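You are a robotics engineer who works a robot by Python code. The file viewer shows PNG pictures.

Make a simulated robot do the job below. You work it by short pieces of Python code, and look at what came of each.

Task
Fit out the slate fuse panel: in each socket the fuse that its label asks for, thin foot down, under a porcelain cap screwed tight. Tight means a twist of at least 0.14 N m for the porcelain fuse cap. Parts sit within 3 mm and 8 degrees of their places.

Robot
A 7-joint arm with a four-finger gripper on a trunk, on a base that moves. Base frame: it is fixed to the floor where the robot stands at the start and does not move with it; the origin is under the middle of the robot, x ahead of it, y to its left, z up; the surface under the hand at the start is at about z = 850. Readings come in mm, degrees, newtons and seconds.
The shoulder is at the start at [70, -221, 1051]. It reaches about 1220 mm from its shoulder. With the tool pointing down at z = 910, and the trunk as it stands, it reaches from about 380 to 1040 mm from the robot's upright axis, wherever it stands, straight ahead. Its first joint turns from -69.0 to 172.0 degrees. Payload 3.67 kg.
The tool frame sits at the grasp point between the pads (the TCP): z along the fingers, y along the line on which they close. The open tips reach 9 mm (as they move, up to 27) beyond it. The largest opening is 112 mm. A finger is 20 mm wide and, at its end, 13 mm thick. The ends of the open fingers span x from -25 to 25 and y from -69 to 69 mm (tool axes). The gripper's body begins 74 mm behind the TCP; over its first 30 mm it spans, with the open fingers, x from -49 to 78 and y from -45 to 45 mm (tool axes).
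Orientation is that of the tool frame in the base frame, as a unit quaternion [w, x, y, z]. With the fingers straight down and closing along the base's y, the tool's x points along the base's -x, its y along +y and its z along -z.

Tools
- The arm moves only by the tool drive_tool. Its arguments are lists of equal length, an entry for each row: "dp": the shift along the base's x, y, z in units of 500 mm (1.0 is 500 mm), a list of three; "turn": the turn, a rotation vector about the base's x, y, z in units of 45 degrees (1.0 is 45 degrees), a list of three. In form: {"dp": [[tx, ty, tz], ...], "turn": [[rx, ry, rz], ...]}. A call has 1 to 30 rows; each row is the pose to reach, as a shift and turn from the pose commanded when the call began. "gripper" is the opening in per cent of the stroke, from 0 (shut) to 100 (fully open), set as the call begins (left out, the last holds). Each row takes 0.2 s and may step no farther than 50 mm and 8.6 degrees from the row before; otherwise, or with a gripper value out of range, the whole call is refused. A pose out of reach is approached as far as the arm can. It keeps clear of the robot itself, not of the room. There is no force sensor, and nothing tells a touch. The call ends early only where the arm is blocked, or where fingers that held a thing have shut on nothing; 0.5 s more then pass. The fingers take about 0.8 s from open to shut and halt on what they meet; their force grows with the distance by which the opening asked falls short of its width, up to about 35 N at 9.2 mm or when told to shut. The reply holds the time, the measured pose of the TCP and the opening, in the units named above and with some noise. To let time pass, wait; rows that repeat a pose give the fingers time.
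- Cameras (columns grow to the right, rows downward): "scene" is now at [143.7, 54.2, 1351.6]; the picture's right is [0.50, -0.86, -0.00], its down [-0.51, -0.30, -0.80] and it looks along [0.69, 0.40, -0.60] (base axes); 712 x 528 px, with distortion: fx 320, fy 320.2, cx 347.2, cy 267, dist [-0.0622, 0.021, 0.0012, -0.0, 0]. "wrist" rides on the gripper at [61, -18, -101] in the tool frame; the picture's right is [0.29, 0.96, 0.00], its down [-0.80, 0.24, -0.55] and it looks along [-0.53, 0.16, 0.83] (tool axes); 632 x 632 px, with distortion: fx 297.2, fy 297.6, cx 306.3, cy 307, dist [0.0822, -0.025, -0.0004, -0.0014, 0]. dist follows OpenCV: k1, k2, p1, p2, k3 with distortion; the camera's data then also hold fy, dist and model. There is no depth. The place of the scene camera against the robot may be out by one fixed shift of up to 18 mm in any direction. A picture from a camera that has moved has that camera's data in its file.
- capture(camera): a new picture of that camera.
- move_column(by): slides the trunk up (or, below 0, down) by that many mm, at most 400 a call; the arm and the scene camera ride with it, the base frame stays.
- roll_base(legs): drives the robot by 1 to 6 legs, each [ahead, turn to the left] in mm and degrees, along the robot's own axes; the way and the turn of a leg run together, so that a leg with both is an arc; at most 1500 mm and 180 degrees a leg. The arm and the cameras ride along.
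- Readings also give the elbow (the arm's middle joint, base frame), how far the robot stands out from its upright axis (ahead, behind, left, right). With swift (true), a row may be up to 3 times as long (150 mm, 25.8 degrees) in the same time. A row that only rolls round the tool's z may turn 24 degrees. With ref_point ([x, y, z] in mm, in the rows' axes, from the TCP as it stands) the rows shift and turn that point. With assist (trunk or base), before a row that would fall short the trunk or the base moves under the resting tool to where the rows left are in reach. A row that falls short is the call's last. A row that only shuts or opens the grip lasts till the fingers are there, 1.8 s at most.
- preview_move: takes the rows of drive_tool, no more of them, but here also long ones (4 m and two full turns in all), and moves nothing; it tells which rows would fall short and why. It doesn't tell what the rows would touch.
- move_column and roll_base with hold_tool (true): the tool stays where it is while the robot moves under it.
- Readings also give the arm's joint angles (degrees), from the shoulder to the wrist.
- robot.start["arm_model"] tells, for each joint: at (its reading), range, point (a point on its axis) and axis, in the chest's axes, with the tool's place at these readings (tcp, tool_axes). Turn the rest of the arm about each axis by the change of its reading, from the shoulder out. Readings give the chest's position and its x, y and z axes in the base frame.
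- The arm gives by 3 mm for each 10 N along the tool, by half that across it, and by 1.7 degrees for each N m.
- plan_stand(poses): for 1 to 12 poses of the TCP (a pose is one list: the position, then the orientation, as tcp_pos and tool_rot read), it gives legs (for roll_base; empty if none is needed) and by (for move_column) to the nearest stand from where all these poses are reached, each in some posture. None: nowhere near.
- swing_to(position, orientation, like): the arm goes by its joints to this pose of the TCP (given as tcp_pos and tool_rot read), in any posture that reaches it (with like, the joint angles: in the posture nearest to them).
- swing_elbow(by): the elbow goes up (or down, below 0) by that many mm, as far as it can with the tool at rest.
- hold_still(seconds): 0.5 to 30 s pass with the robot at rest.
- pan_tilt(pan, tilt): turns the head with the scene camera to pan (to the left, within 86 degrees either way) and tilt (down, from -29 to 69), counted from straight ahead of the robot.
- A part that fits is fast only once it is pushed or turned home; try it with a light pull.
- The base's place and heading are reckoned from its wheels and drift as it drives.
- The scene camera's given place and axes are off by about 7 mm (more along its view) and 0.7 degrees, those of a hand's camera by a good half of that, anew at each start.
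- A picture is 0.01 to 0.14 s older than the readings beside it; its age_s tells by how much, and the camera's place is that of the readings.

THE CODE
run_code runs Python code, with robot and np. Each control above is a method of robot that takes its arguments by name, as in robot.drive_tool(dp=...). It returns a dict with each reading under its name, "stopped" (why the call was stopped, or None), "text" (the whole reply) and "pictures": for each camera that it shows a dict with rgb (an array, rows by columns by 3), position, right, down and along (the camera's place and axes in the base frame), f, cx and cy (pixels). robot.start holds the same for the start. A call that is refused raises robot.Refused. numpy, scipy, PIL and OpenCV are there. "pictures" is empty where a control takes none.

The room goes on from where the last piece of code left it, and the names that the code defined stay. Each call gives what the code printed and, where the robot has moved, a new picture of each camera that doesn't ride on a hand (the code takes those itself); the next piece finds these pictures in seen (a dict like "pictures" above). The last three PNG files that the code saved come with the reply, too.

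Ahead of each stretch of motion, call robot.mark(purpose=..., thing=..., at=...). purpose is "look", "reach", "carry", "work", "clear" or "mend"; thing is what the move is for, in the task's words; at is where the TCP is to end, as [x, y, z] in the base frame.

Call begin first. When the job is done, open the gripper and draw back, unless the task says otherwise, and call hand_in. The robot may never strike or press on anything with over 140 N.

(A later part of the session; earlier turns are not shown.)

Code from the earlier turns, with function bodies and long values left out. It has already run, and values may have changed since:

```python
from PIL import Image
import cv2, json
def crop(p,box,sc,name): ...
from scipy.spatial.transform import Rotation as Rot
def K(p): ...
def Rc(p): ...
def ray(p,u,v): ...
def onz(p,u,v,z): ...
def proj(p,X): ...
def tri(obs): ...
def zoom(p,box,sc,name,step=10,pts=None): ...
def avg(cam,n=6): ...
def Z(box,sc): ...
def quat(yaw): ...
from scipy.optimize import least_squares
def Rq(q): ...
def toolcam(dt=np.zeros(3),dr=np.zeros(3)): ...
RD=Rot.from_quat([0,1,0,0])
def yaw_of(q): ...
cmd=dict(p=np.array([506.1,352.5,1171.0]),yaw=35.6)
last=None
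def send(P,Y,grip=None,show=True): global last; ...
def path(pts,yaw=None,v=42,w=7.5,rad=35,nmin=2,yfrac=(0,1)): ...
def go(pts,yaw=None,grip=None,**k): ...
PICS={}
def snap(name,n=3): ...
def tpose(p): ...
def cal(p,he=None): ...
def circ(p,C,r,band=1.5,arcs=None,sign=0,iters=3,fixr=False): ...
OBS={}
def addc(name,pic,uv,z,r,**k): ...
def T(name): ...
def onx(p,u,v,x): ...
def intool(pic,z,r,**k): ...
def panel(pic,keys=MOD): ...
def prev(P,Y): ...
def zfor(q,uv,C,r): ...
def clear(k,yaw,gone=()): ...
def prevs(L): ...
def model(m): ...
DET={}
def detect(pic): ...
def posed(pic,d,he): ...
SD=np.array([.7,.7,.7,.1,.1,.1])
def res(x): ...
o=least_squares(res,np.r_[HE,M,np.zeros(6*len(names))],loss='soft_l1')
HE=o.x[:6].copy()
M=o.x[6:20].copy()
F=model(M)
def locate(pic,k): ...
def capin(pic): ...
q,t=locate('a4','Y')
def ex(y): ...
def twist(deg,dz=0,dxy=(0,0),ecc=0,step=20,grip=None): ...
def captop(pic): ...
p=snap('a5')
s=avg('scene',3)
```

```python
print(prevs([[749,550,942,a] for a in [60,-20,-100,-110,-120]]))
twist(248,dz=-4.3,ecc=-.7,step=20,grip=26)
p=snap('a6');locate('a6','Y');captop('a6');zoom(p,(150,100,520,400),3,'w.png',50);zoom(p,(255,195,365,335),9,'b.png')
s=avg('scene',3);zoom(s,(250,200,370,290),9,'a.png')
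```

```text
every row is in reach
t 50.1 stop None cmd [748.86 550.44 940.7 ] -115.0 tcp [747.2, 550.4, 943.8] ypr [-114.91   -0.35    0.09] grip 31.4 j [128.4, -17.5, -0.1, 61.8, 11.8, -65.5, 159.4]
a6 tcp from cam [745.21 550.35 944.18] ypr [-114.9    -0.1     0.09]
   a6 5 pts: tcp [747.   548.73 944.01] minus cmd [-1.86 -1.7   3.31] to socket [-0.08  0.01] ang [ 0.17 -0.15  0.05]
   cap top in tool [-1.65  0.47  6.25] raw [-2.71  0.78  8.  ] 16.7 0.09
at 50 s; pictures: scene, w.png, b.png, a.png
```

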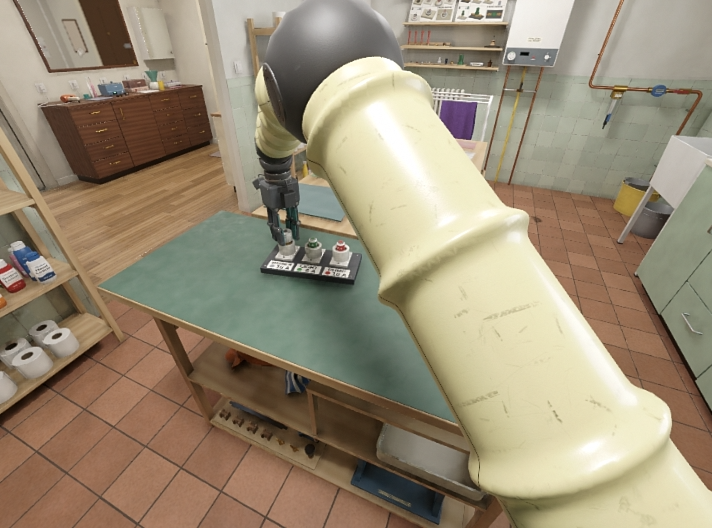

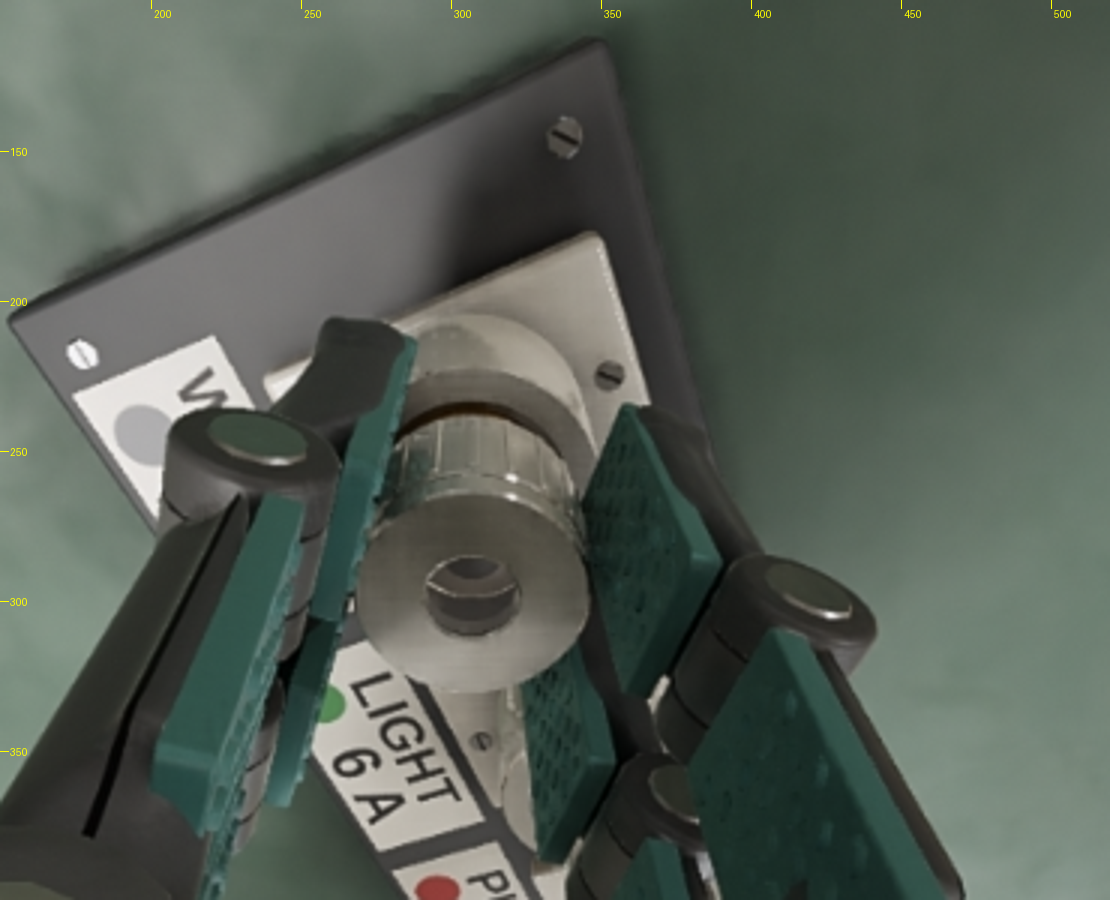

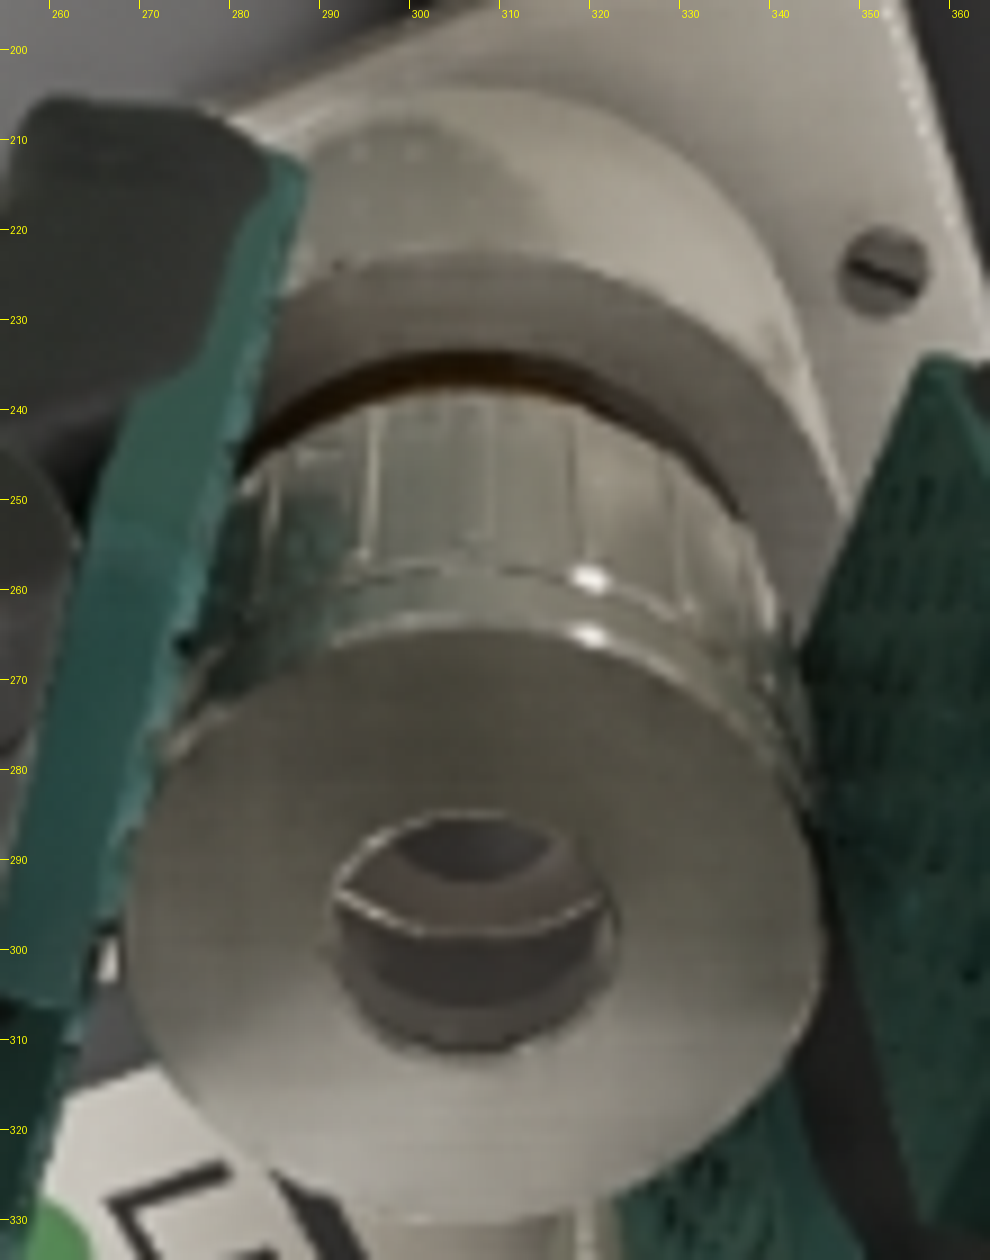

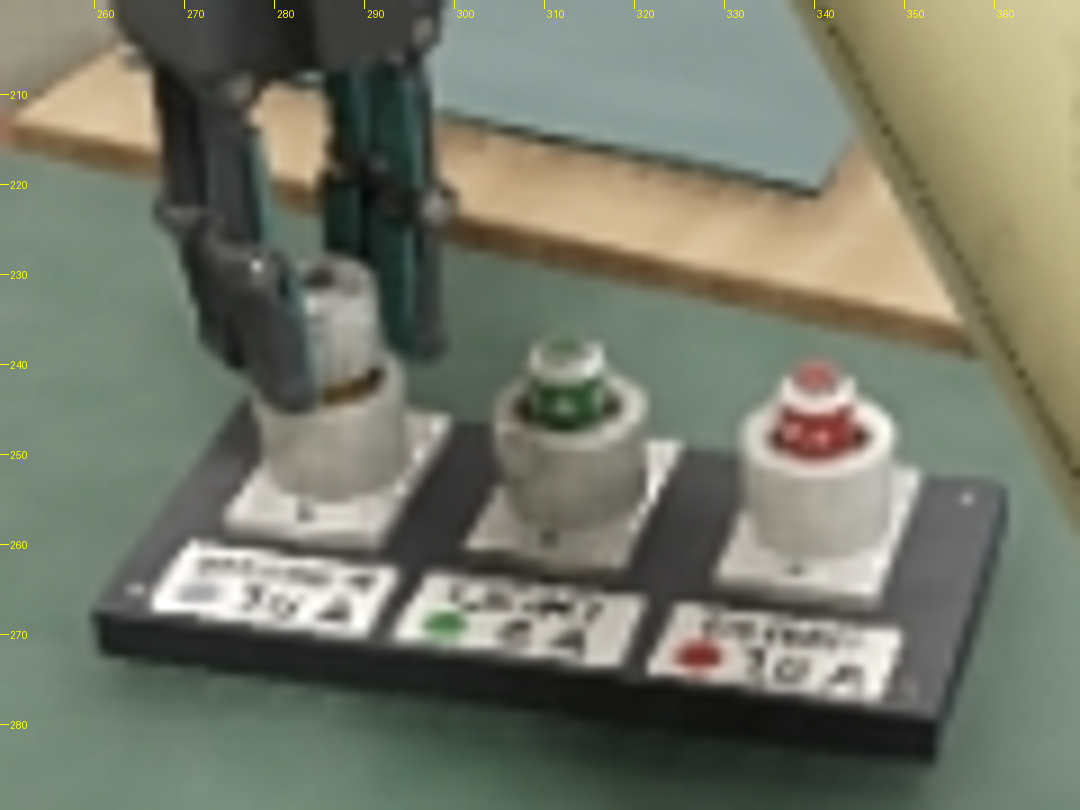

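```python
def lag(): return (yaw_of(last['tool_rot'])[0]-cmd['yaw']+180)%360-180
def rewind(yaw,z,xy=None,grip=26):
    send([cmd['p']],[cmd['yaw']],grip=46)
    xy=cmd['p'][:2] if xy is None else np.array(xy)
    twist(cmd['yaw']-yaw,dz=z-cmd['p'][2],dxy=xy-cmd['p'][:2],step=23.5)
    assert last['stopped'] is None and abs(lag())<2
    p=snap('tmp',2);captop('tmp')
    send([cmd['p']],[cmd['yaw']],grip=grip)
rewind(215,944,[749.0,550.1])
for i in range(3):
    twist(110,dz=-1.4,step=22)
    n='a7%d'%i;p=snap(n);locate(n,'Y');captop(n);print('lag',lag())
    if lag()>.5 or last['stopped']: break
zoom(p,(255,195,365,335),9,'b.png')
s=avg('scene',3);zoom(s,(250,200,370,290),9,'a.png')
```

```text
t 50.9 stop None cmd [748.86 550.44 940.7 ] -115.0 tcp [746.8, 549.9, 941.1] ypr [-114.91    0.1    -0.06] grip 45.3 j [128.1, -17.5, -0.1, 61.4, 11.9, -66.0, 159.4]
t 54.4 stop None cmd [749.  550.1 944. ] 215.0 tcp [746.8, 550.4, 944.6] ypr [-144.72   -0.18    0.18] grip 45.3 j [113.6, 9.9, 57.7, 61.9, -55.9, -78.6, -138.0]
tmp tcp from cam [746.27 549.8  944.18] ypr [-144.64   -0.05    0.22]
   cap top in tool [-0.63  0.14  6.18] raw [-1.71  0.46  8.  ] 16.71 0.12
t 54.9 stop None cmd [749.  550.1 944. ] 215.0 tcp [746.4, 549.8, 945.3] ypr [-144.72   -0.04    0.25] grip 31.6 j [113.6, 9.9, 57.7, 61.8, -55.9, -78.6, -138.0]
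t 56.4 stop None cmd [749.  550.1 942.6] 105.0 tcp [748.1, 551.7, 945.1] ypr [104.95  -0.07   0.09] grip 31.6 j [120.2, 4.2, 41.5, 61.6, -39.2, -71.8, -34.3]
a70 tcp from cam [747.76 548.94 944.2 ] ypr [104.89  -0.13   0.18]
   a70 2 pts: tcp [746.9  549.01 944.02] minus cmd [-2.1  -1.09  1.42] to socket [ 0.02 -0.27] ang [-0.09 -0.12  0.19]
   cap top in tool [-1.49  0.36  7.48] raw [-1.8   0.46  8.  ] 16.51 0.1
lag -0.0462883948561057
t 57.8 stop None cmd [749.  550.1 941.2] -5.0 tcp [748.4, 550.0, 941.9] ypr [-4.93 -0.23  0.1 ] grip 31.3 j [125.9, -5.0, 22.1, 61.9, -16.5, -65.9, 64.6]
a71 tcp from cam [746.83 548.95 942.08] ypr [-5.04 -0.22  0.16]
   a71 6 pts: tcp [747.13 548.69 942.65] minus cmd [-1.87 -1.41  1.45] to socket [-0.21  0.05] ang [-0.04 -0.22  0.14]
   cap top in tool [0.04 0.09 5.24] raw [-1.6   0.57  8.  ] 16.86 0.1
lag 0.07088688211678118
t 59.3 stop None cmd [749.  550.1 939.8] -115.0 tcp [747.5, 549.6, 942.7] ypr [-115.07    0.12    0.19] grip 31.3 j [128.2, -17.3, 0.3, 61.6, 11.6, -65.7, 159.7]
a72 tcp from cam [747.71 549.28 941.61] ypr [-115.24    0.2     0.02]
   a72 4 pts: tcp [747.13 548.51 941.52] minus cmd [-1.87 -1.59  1.72] to socket [-0.21  0.24] ang [-0.13  0.21  0.03]
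   cap top in tool [-1.37  0.33  7.02] raw [-1.96  0.51  8.  ] 16.58 0.09
lag -0.06660854473688005
at 59 s; pictures: scene, b.png, a.png
```

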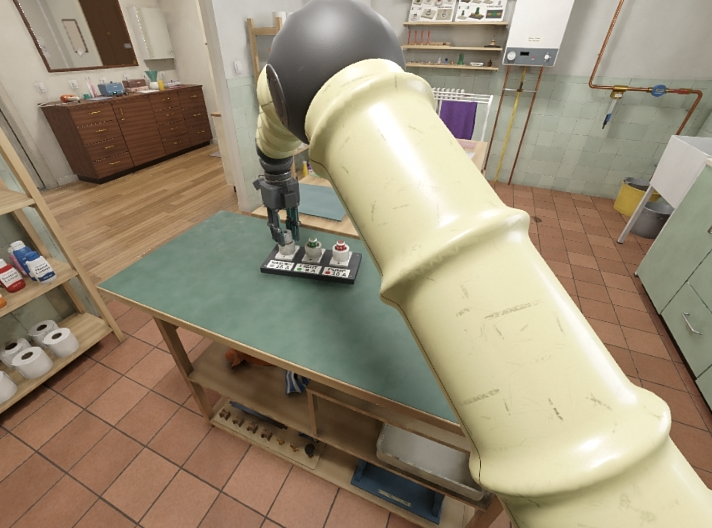

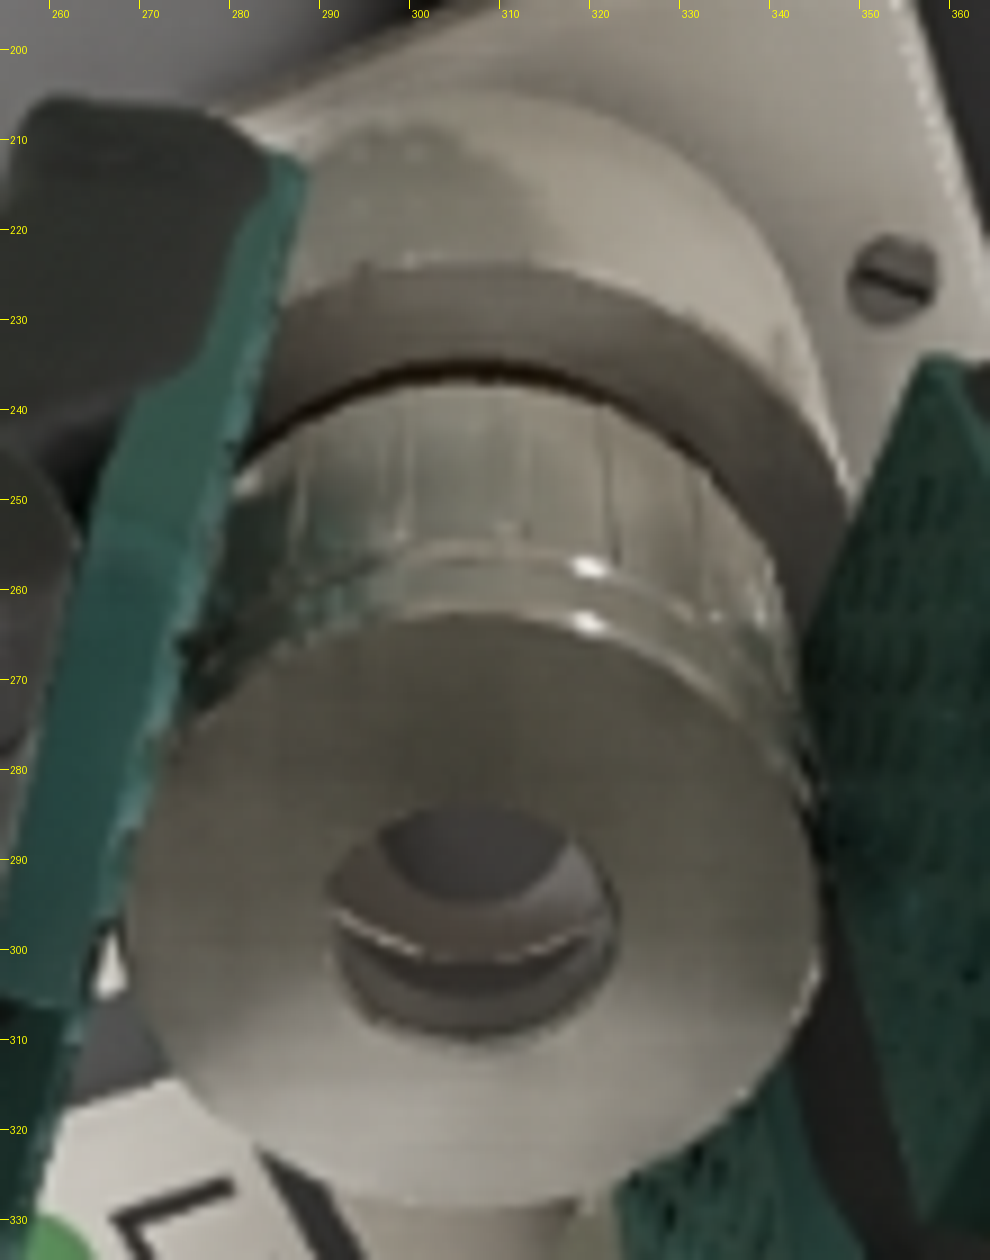

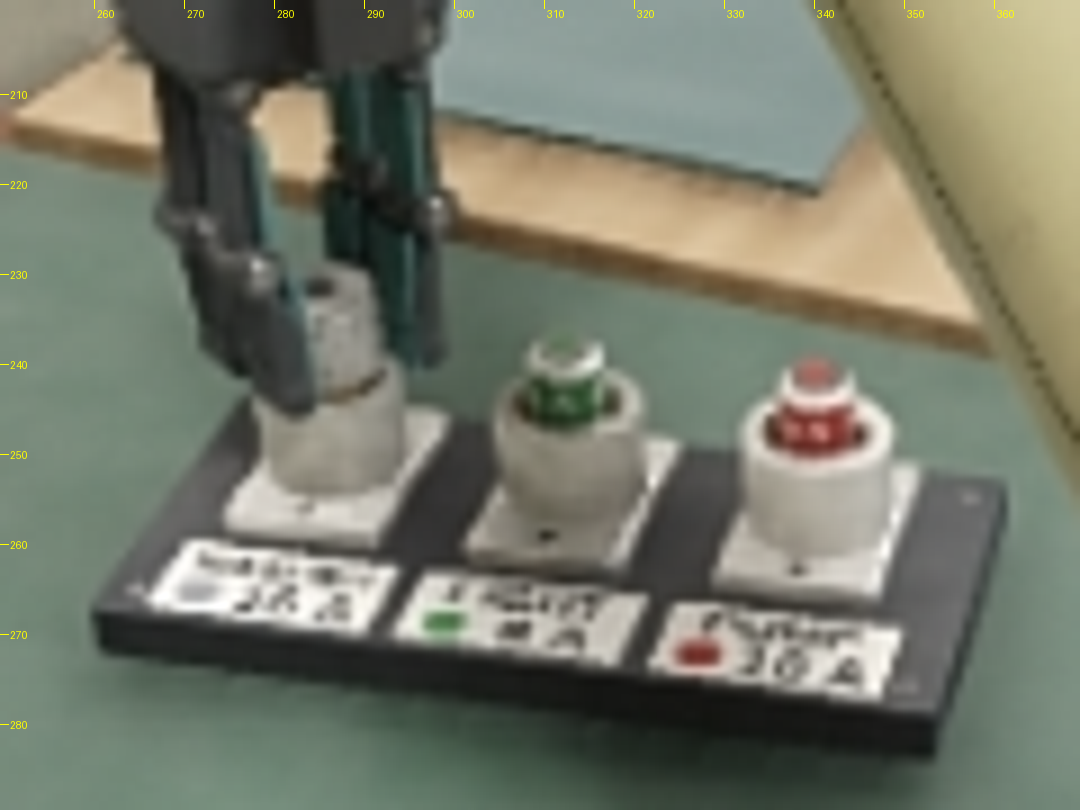

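```python
def strip(pic,z0=2,z1=36):
    q=toolcam(HE[:3],HE[3:]);a=np.radians(np.arange(-80,55,.15));zs=np.arange(z0,z1,.25)
    X=np.array([[17.*np.cos(a),17.*np.sin(a),np.full_like(a,z)] for z in zs]).transpose(0,2,1).reshape(-1,3)
    uv=proj(q,X).reshape(len(zs),len(a),2).astype(np.float32)
    im=cv2.remap(PICS[pic]['rgb'],uv[...,0],uv[...,1],cv2.INTER_CUBIC).astype(float).mean(2)
    im=np.clip(128+8*(im-cv2.GaussianBlur(im,(0,0),14,sigmaY=2)),0,255).astype(np.uint8)
    cv2.putText(im,pic,(3,15),0,.5,255,1);return im
def strips(L,name='st.png'): Image.fromarray(np.vstack([strip(n) for n in L])).save(name)
strips(['a4','a5','a6','tmp','a70','a71','a72'])
def capz(pic):
    C,r,e=intool(pic,5,16.05,band=3,arcs=[(135,225)],fixr=True);c=toolcam(HE[:3],HE[3:])['position'];X=c+(C-c)*(0-c[0])/(C[0]-c[0]);return X[2]
for n in ['a4','a5','a6','tmp','a70','a71','a72']:
    t=locate(n,'Y')[1];print(n,round(capz(n),2),round(t[2]-capz(n),2))
```

```text
a4 5 pts: tcp [747.27 548.64 948.7 ] minus cmd [-1.93 -1.46  3.7 ] to socket [-0.35  0.1 ] ang [-0.17  0.15  0.22]
a4 1.46 947.23
   a5 3 pts: tcp [747.01 548.5  946.8 ] minus cmd [-2.03 -0.8   1.8 ] to socket [-0.09  0.25] ang [ 0.02 -0.21  0.26]
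a5 3.67 943.14
   a6 5 pts: tcp [747.   548.73 944.01] minus cmd [-1.86 -1.7   3.31] to socket [-0.08  0.01] ang [ 0.17 -0.15  0.05]
a6 3.06 940.95
   tmp 5 pts: tcp [746.35 548.2  944.53] minus cmd [-2.65 -1.9   0.53] to socket [0.57 0.54] ang [ 0.31 -0.07  0.21]
tmp 4.79 939.74
   a70 2 pts: tcp [746.9  549.01 944.02] minus cmd [-2.1  -1.09  1.42] to socket [ 0.02 -0.27] ang [-0.09 -0.12  0.19]
a70 5.15 938.87
   a71 6 pts: tcp [747.13 548.69 942.65] minus cmd [-1.87 -1.41  1.45] to socket [-0.21  0.05] ang [-0.04 -0.22  0.14]
a71 4.58 938.07
   a72 4 pts: tcp [747.13 548.51 941.52] minus cmd [-1.87 -1.59  1.72] to socket [-0.21  0.24] ang [-0.13  0.21  0.03]
a72 4.5 937.02
at 59 s; pictures: st.png
```

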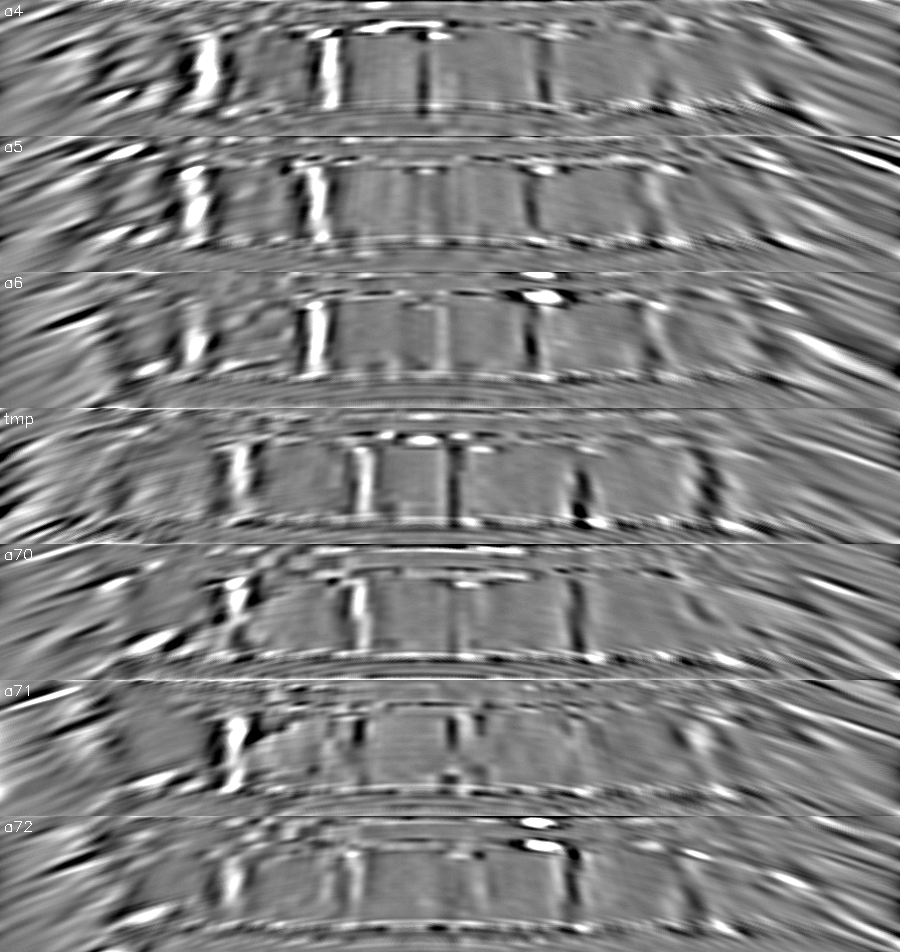

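```python
rewind(215,941.6,[749.1,550.3])
L=['tmp']
for i in range(3):
    twist(110,dz=-1.1,step=22)
    n='a8%d'%i;L.append(n);p=snap(n);t=locate(n,'Y')[1];print('top',t[2]-capz(n),'lag',lag())
    if lag()>.35 or last['stopped']: break
strips(L);zoom(p,(255,195,365,335),7,'b.png')
s=avg('scene',3);zoom(s,(250,200,370,290),9,'a.png')
```

```text
t 59.9 stop None cmd [749.  550.1 939.8] -115.0 tcp [747.6, 550.0, 940.6] ypr [-115.07    0.22    0.13] grip 46.3 j [128.1, -17.3, 0.3, 61.7, 11.6, -65.6, 159.8]
t 63.3 stop None cmd [749.1 550.3 941.6] 215.0 tcp [745.7, 551.5, 942.4] ypr [-145.09   -0.07    0.14] grip 46.3 j [113.3, 9.9, 57.8, 61.6, -56.0, -78.6, -137.8]
tmp tcp from cam [747.91 549.93 941.83] ypr [-145.01    0.01    0.2 ]
   cap top in tool [-1.62  0.28  7.54] raw [-1.89  0.36  8.  ] 16.5 0.13
t 63.8 stop None cmd [749.1 550.3 941.6] 215.0 tcp [746.9, 550.1, 942.1] ypr [-144.98   -0.07    0.14] grip 31.3 j [113.4, 9.9, 57.7, 61.8, -56.0, -78.5, -137.8]
t 65.4 stop None cmd [749.1 550.3 940.5] 105.0 tcp [746.9, 550.5, 940.8] ypr [105.11  -0.16   0.02] grip 31.3 j [119.5, 4.8, 42.8, 61.7, -40.8, -72.1, -33.7]
a80 tcp from cam [747.21 550.09 940.24] ypr [105.02  -0.06   0.08]
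   a80 2 pts: tcp [747.04 548.98 940.75] minus cmd [-2.06 -1.32  0.25] to socket [-0.12 -0.24] ang [ 0.01 -0.04  0.06]
top 935.3337393480036 lag 0.1143571892971238
t 66.9 stop None cmd [749.1 550.3 939.4] -5.0 tcp [748.1, 549.8, 940.4] ypr [-5.04 -0.01  0.11] grip 31.3 j [125.7, -5.1, 22.0, 61.8, -16.2, -65.9, 64.4]
a81 tcp from cam [746.48 548.83 940.22] ypr [-5.05 -0.07  0.16]
   a81 5 pts: tcp [747.18 548.65 939.85] minus cmd [-1.92 -1.65  0.45] to socket [-0.27  0.09] ang [ 0.08 -0.09  0.17]
top 934.7943299490238 lag -0.04381085846458177
t 68.7 stop None cmd [749.1 550.3 938.3] -115.0 tcp [747.5, 549.6, 939.3] ypr [-115.      0.16    0.04] grip 31.3 j [128.1, -16.9, 0.9, 61.7, 10.7, -65.4, 160.2]
a82 tcp from cam [745.63 548.98 937.69] ypr [-115.1     0.17    0.03]
   a82 4 pts: tcp [746.99 548.41 938.35] minus cmd [-2.11 -1.89  0.05] to socket [-0.07  0.33] ang [-0.09  0.14 -0.  ]
top 933.498225090684 lag -0.004905362348580411
at 69 s; pictures: scene, st.png, b.png, a.png
```

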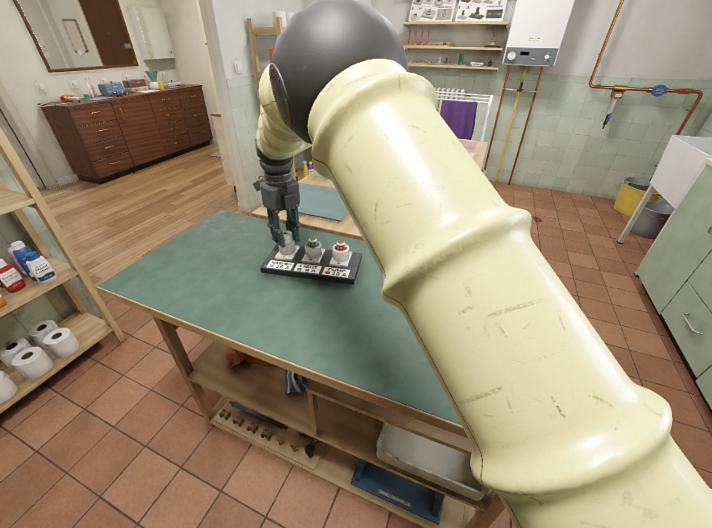

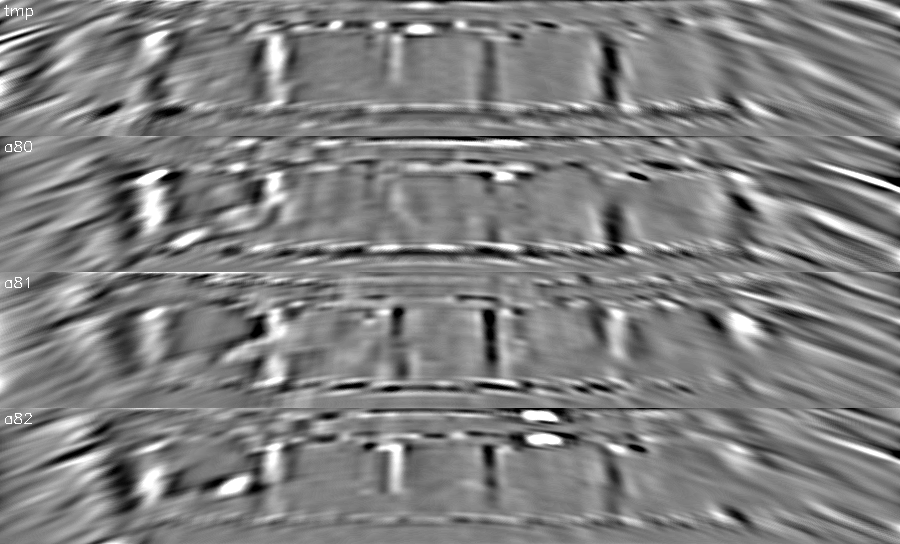

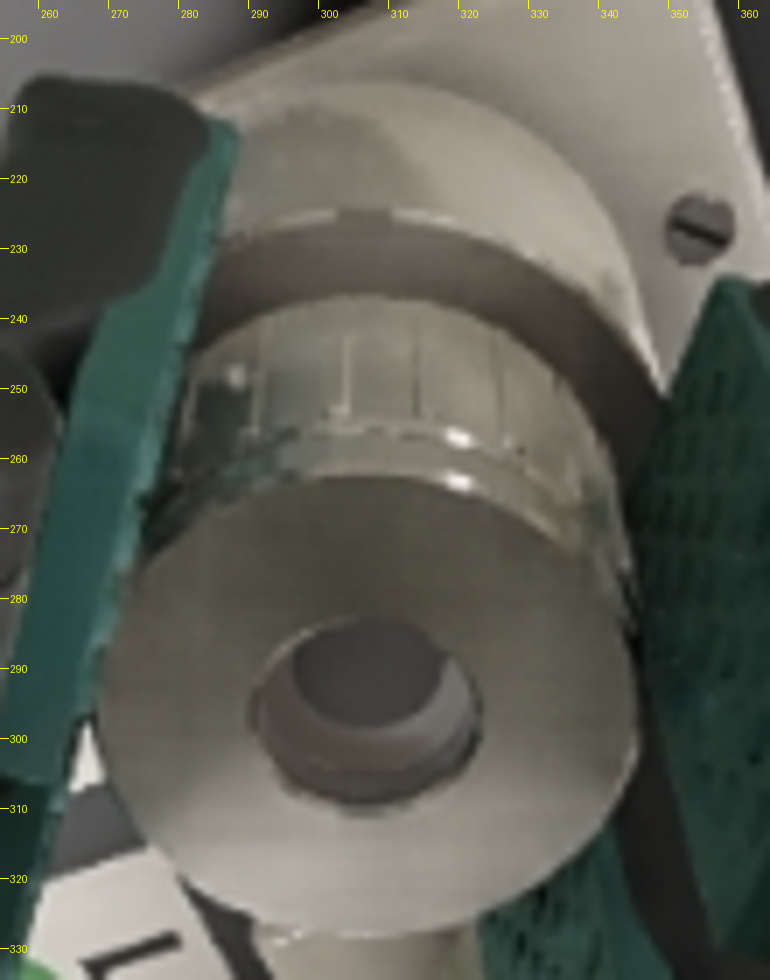

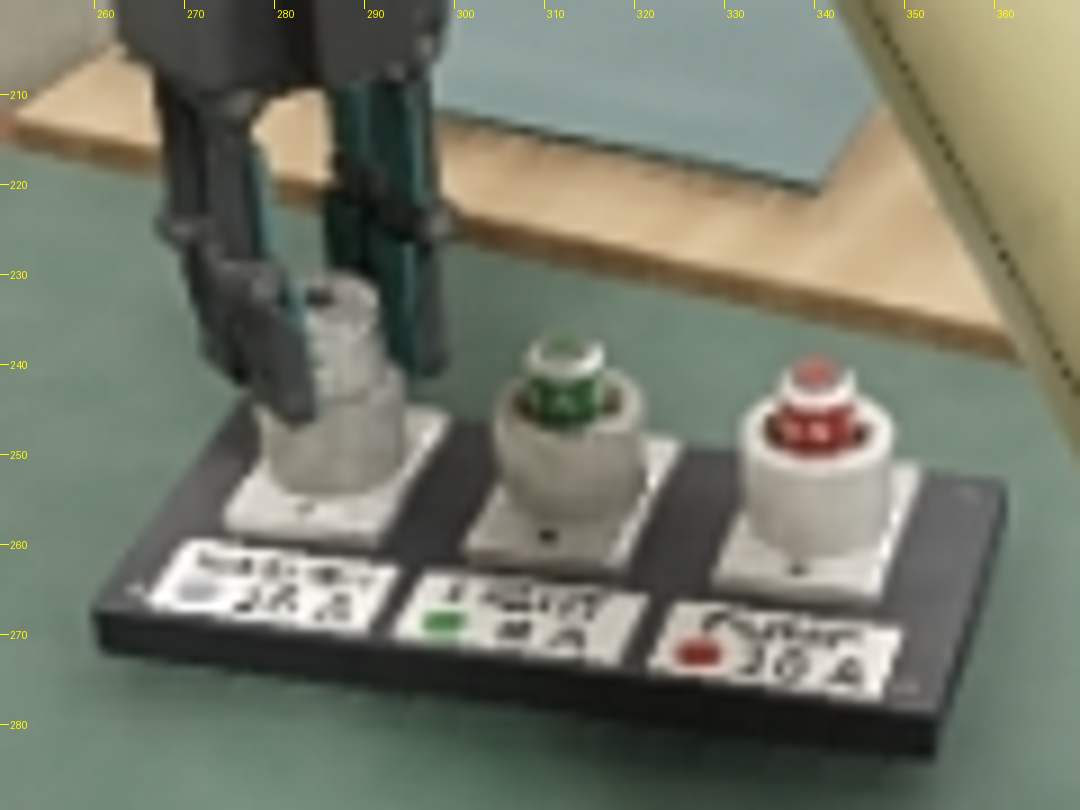

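```python
rewind(205,939.6,[749.1,550.3])
L=['tmp']
for i,a in enumerate([117,63,63,63]):
    twist(a,dz=-a/100,step=20)
    n='a9%d'%i;L.append(n);p=snap(n);t=locate(n,'Y')[1];print('top',t[2]-capz(n),'lag',lag())
    if lag()>.3 or last['stopped'] or i==0: break
strips(L);zoom(p,(255,195,365,335),7,'b.png')
s=avg('scene',3);zoom(s,(250,200,370,290),9,'a.png')
```

```text
t 69.4 stop None cmd [749.1 550.3 938.3] -115.0 tcp [746.6, 551.1, 938.3] ypr [-115.      0.16    0.04] grip 46.6 j [128.0, -16.9, 0.9, 61.6, 10.7, -65.4, 160.2]
t 72.7 stop None cmd [749.1 550.3 939.6] 205.0 tcp [747.1, 550.1, 938.9] ypr [-154.93   -0.14   -0.09] grip 46.6 j [113.6, 9.7, 56.8, 61.8, -55.3, -78.2, -128.0]
tmp tcp from cam [747.93 549.04 939.54] ypr [-154.93   -0.09    0.11]
   cap top in tool [-1.15 -0.17  7.41] raw [-1.5  -0.07  8.  ] 16.52 0.1
t 73.2 stop None cmd [749.1 550.3 939.6] 205.0 tcp [747.2, 550.4, 938.6] ypr [-154.93   -0.02   -0.11] grip 31.9 j [113.6, 9.6, 56.8, 61.7, -55.3, -78.1, -128.1]
t 74.8 stop None cmd [749.1  550.3  938.43] 88.0 tcp [747.3, 551.1, 937.7] ypr [87.89 -0.08 -0.24] grip 31.6 j [120.3, 3.5, 39.9, 61.5, -37.7, -71.3, -18.0]
a90 tcp from cam [747.3  549.26 938.12] ypr [87.93 -0.04 -0.25]
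   a90 2 pts: tcp [746.85 548.92 937.88] minus cmd [-2.25 -1.38 -0.55] to socket [ 0.07 -0.18] ang [-0.01 -0.04 -0.25]
top 932.5788407573857 lag -0.10698429006069432
at 75 s; pictures: scene, st.png, b.png, a.png
```

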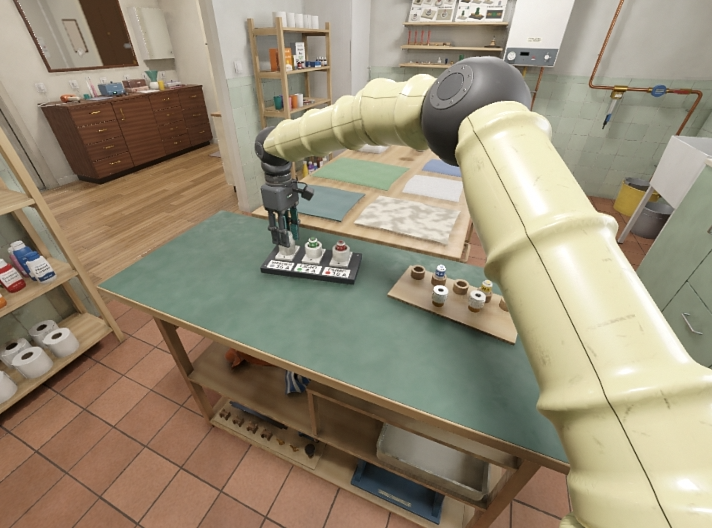

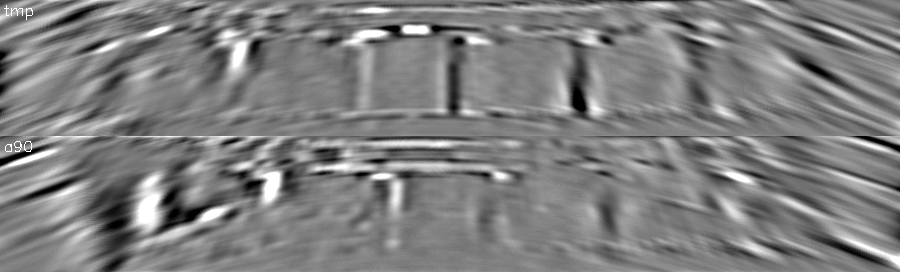

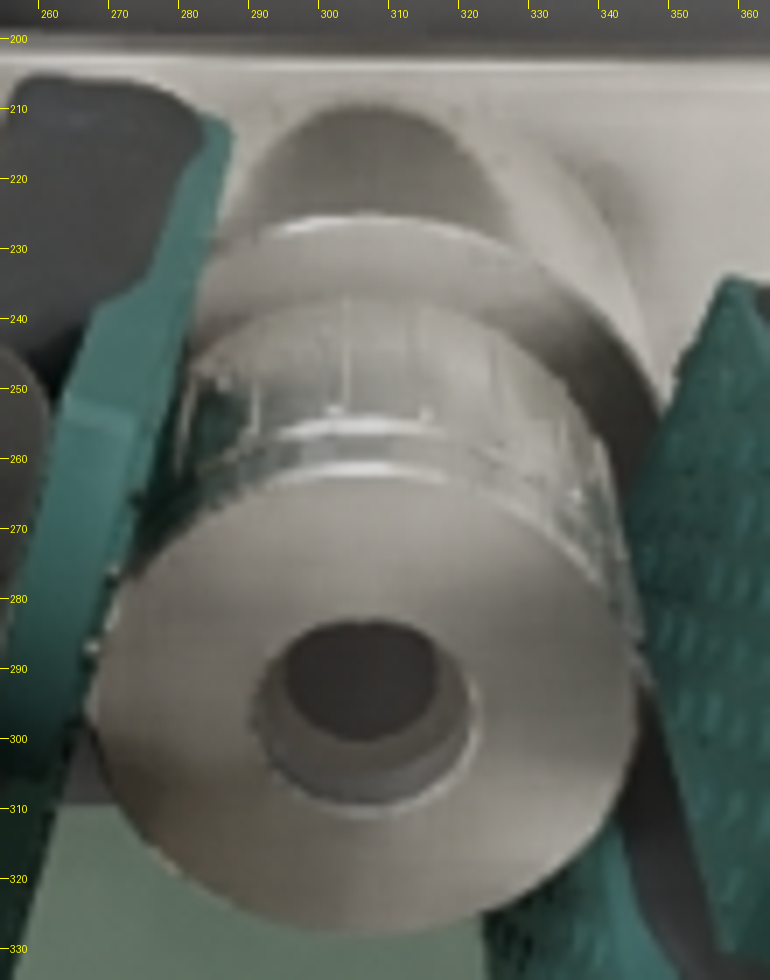

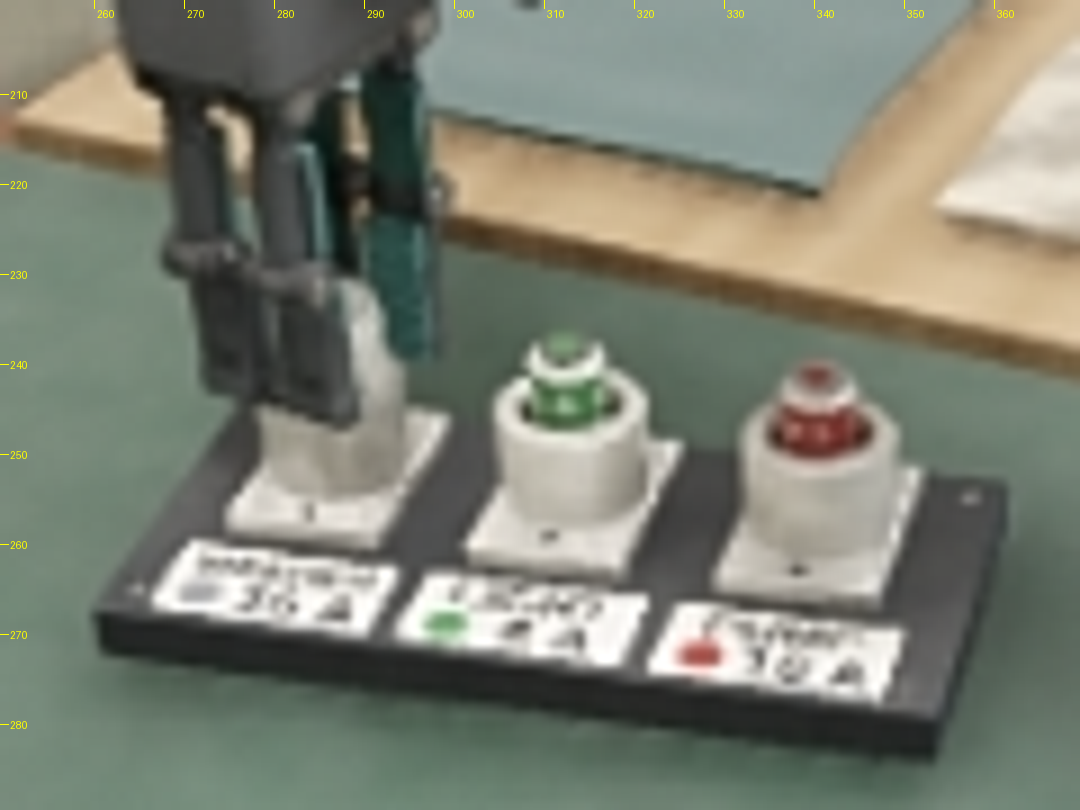

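```python
twist(27,dz=-.8,step=9,grip=23)
n='a91';L.append(n);p=snap(n);t=locate(n,'Y')[1];print('top',t[2]-capz(n),'lag',lag())
strips(L);zoom(p,(0,0,632,632),2,'b.png',50)
```

```text
t 75.8 stop None cmd [749.1  550.3  937.63] 61.0 tcp [747.4, 551.2, 937.5] ypr [62.01  0.06  0.1 ] grip 31.9 j [121.8, 1.7, 35.7, 61.7, -32.9, -69.5, 5.9]
a91 tcp from cam [748.69 549.44 937.43] ypr [61.77 -0.05  0.1 ]
   a91 4 pts: tcp [747.07 548.84 937.7 ] minus cmd [-2.03 -1.46  0.07] to socket [-0.15 -0.1 ] ang [ 0.93 -0.03  0.09]
top 932.5109913011412 lag 1.00608443918631
at 76 s; pictures: scene, st.png, b.png
```

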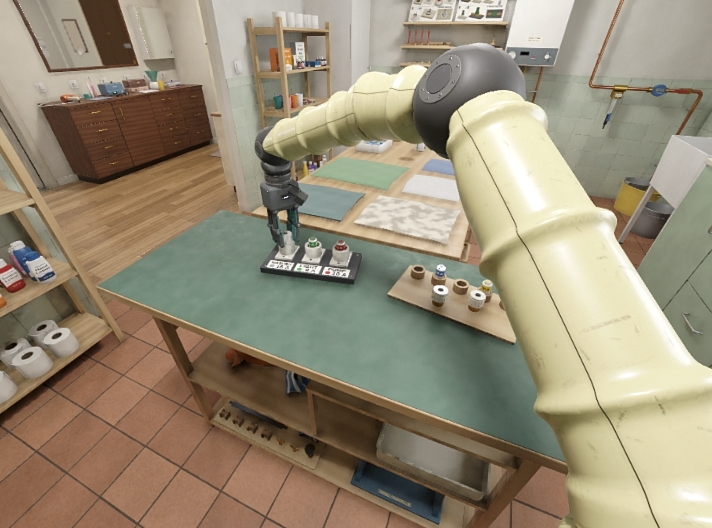

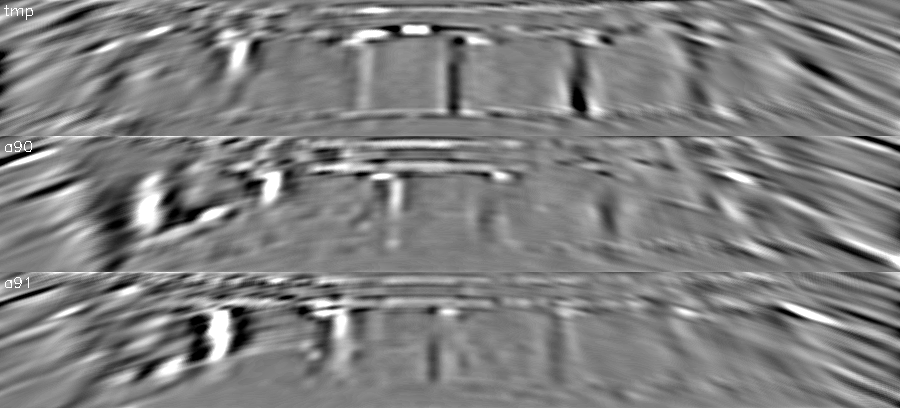

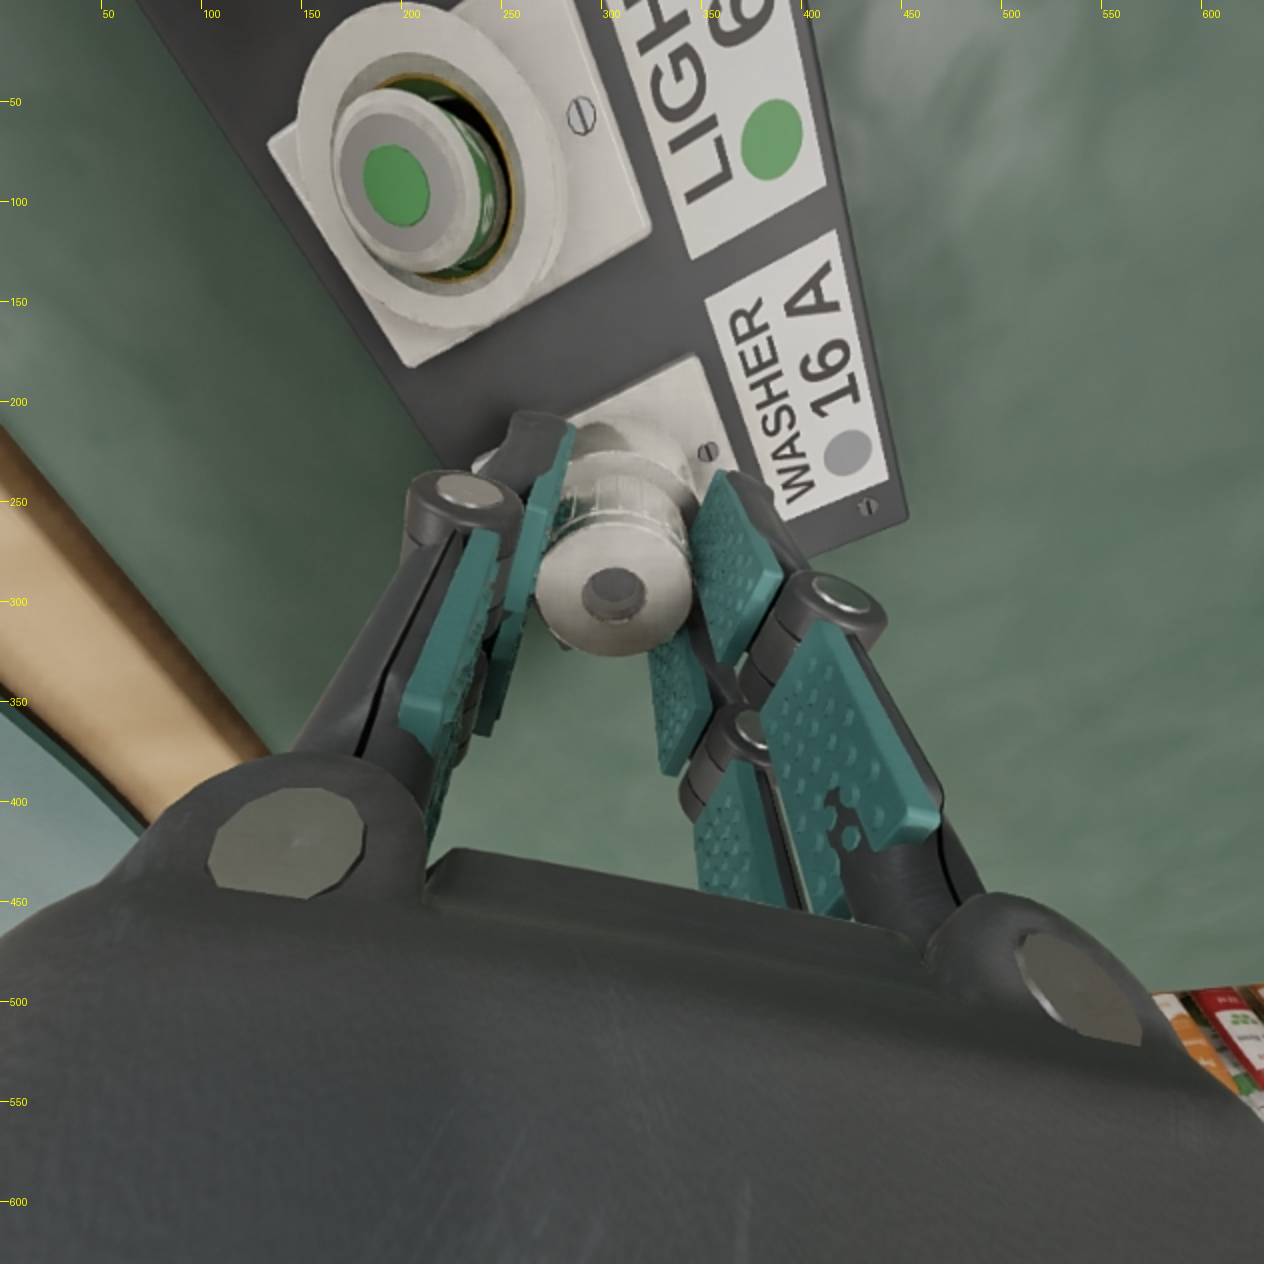

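```python
addc('capA','a1',[755,193,897],897,6.4,band=2.5,sign=1);addc('capB','a1',[740,132,897],897,6.4,band=2.5,sign=1,arcs=[(150,390)]);addc('capB','a2',[740,132,897],897,6.4,band=2.5,sign=1,arcs=[(150,390)])
for k in ['capA','capB','capC']:
    print(k,T(k))
    for pic,uv in OBS[k].items():
        if 'cmd' in PICS[pic]: print('   ',pic,'cmd xy',(onz(cal(PICS[pic]),*uv,897.2)-tpose(PICS[pic])[0]+PICS[pic]['cmd'][0])[:2])
cB=np.mean([(onz(cal(PICS[pic]),*OBS['capB'][pic],897.2)-tpose(PICS[pic])[0]+PICS[pic]['cmd'][0])[:2] for pic in ['g1','a1','a2','r1']],0);print(cB)
robot.mark(purpose='clear',thing='porcelain fuse cap',at=[749,550,938])
send([cmd['p']],[cmd['yaw']],grip=50)
robot.mark(purpose='reach',thing='porcelain fuse cap',at=[float(cB[0]),float(cB[1]),903])
go([[*cmd['p'][:2],995],[*cB,980],[*cB,930]],yaw=180,rad=28,w=8.3,yfrac=(.05,.97))
def capxy(pic,ztop=897.2):
    t,Rt=tpose(PICS[pic]);z=t[2]-ztop
    C,r,e=intool(pic,z,16.05,band=3.5,arcs=[(120,240)],fixr=True)
    q=toolcam(HE[:3],HE[3:]);q['rgb']=PICS[pic]['rgb'];C2=circ(q,C,6.4,band=1,sign=1,arcs=[(-100,100)],fixr=True)
    print('cap in tool',C,e,C2[:3],'base',Rt@C);return (Rt@C)[:2]
p=snap('b1');d=capxy('b1');zoom(p,(0,0,632,632),2,'w.png',50)
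```

```text
capA a1 [755.42 192.64 897.  ] 6.49 0.13 72
capB a1 [740.5  132.71 897.  ] 6.42 0.0 60
capB a2 [740.82 131.28 897.  ] 6.39 0.0 60
capA (array([754.75, 191.37, 896.7 ]), [2.2, 0.5, 0.2, 0.3, 1.3, 1.5])
    r1 cmd xy [756.64 193.4 ]
    r3 cmd xy [756.22 193.69]
    g1 cmd xy [756.13 192.33]
    a1 cmd xy [756.73 192.84]
capB (array([739.87, 131.28, 895.43]), [2.3, 0.3, 1.5, 1.4, 0.3])
    r1 cmd xy [741.9  133.51]
    g1 cmd xy [741.41 132.42]
    a1 cmd xy [741.83 133.01]
    a2 cmd xy [742.65 132.6 ]
capC (array([757.72,  52.03, 896.7 ]), [2.2, 1.8, 1.1])
    g1 cmd xy [759.34  54.48]
    y1 cmd xy [759.81  53.85]
[741.95 132.88]
t 76.3 stop None cmd [749.1  550.3  937.63] 61.0 tcp [747.7, 550.4, 937.3] ypr [61.34  0.06  0.1 ] grip 50.5 j [121.8, 1.7, 35.6, 61.7, -32.7, -69.5, 6.5]
t 80.9 stop None cmd [741.95 132.88 930.  ] 180.0 tcp [740.5, 132.8, 929.9] ypr [-180.      0.      0.11] grip 50.5 j [138.1, 51.2, 38.9, 111.3, -66.5, -71.7, -101.3]
b1 tcp from cam [739.85 133.25 928.8 ] ypr [-179.95    0.04    0.17]
cap in tool [-0.26  0.03 31.59] 0.01 (array([ 0.12, -0.07, 31.59]), 6.4, 0.05) base [ -0.28   0.06 -31.59]
at 81 s; pictures: scene, w.png
```

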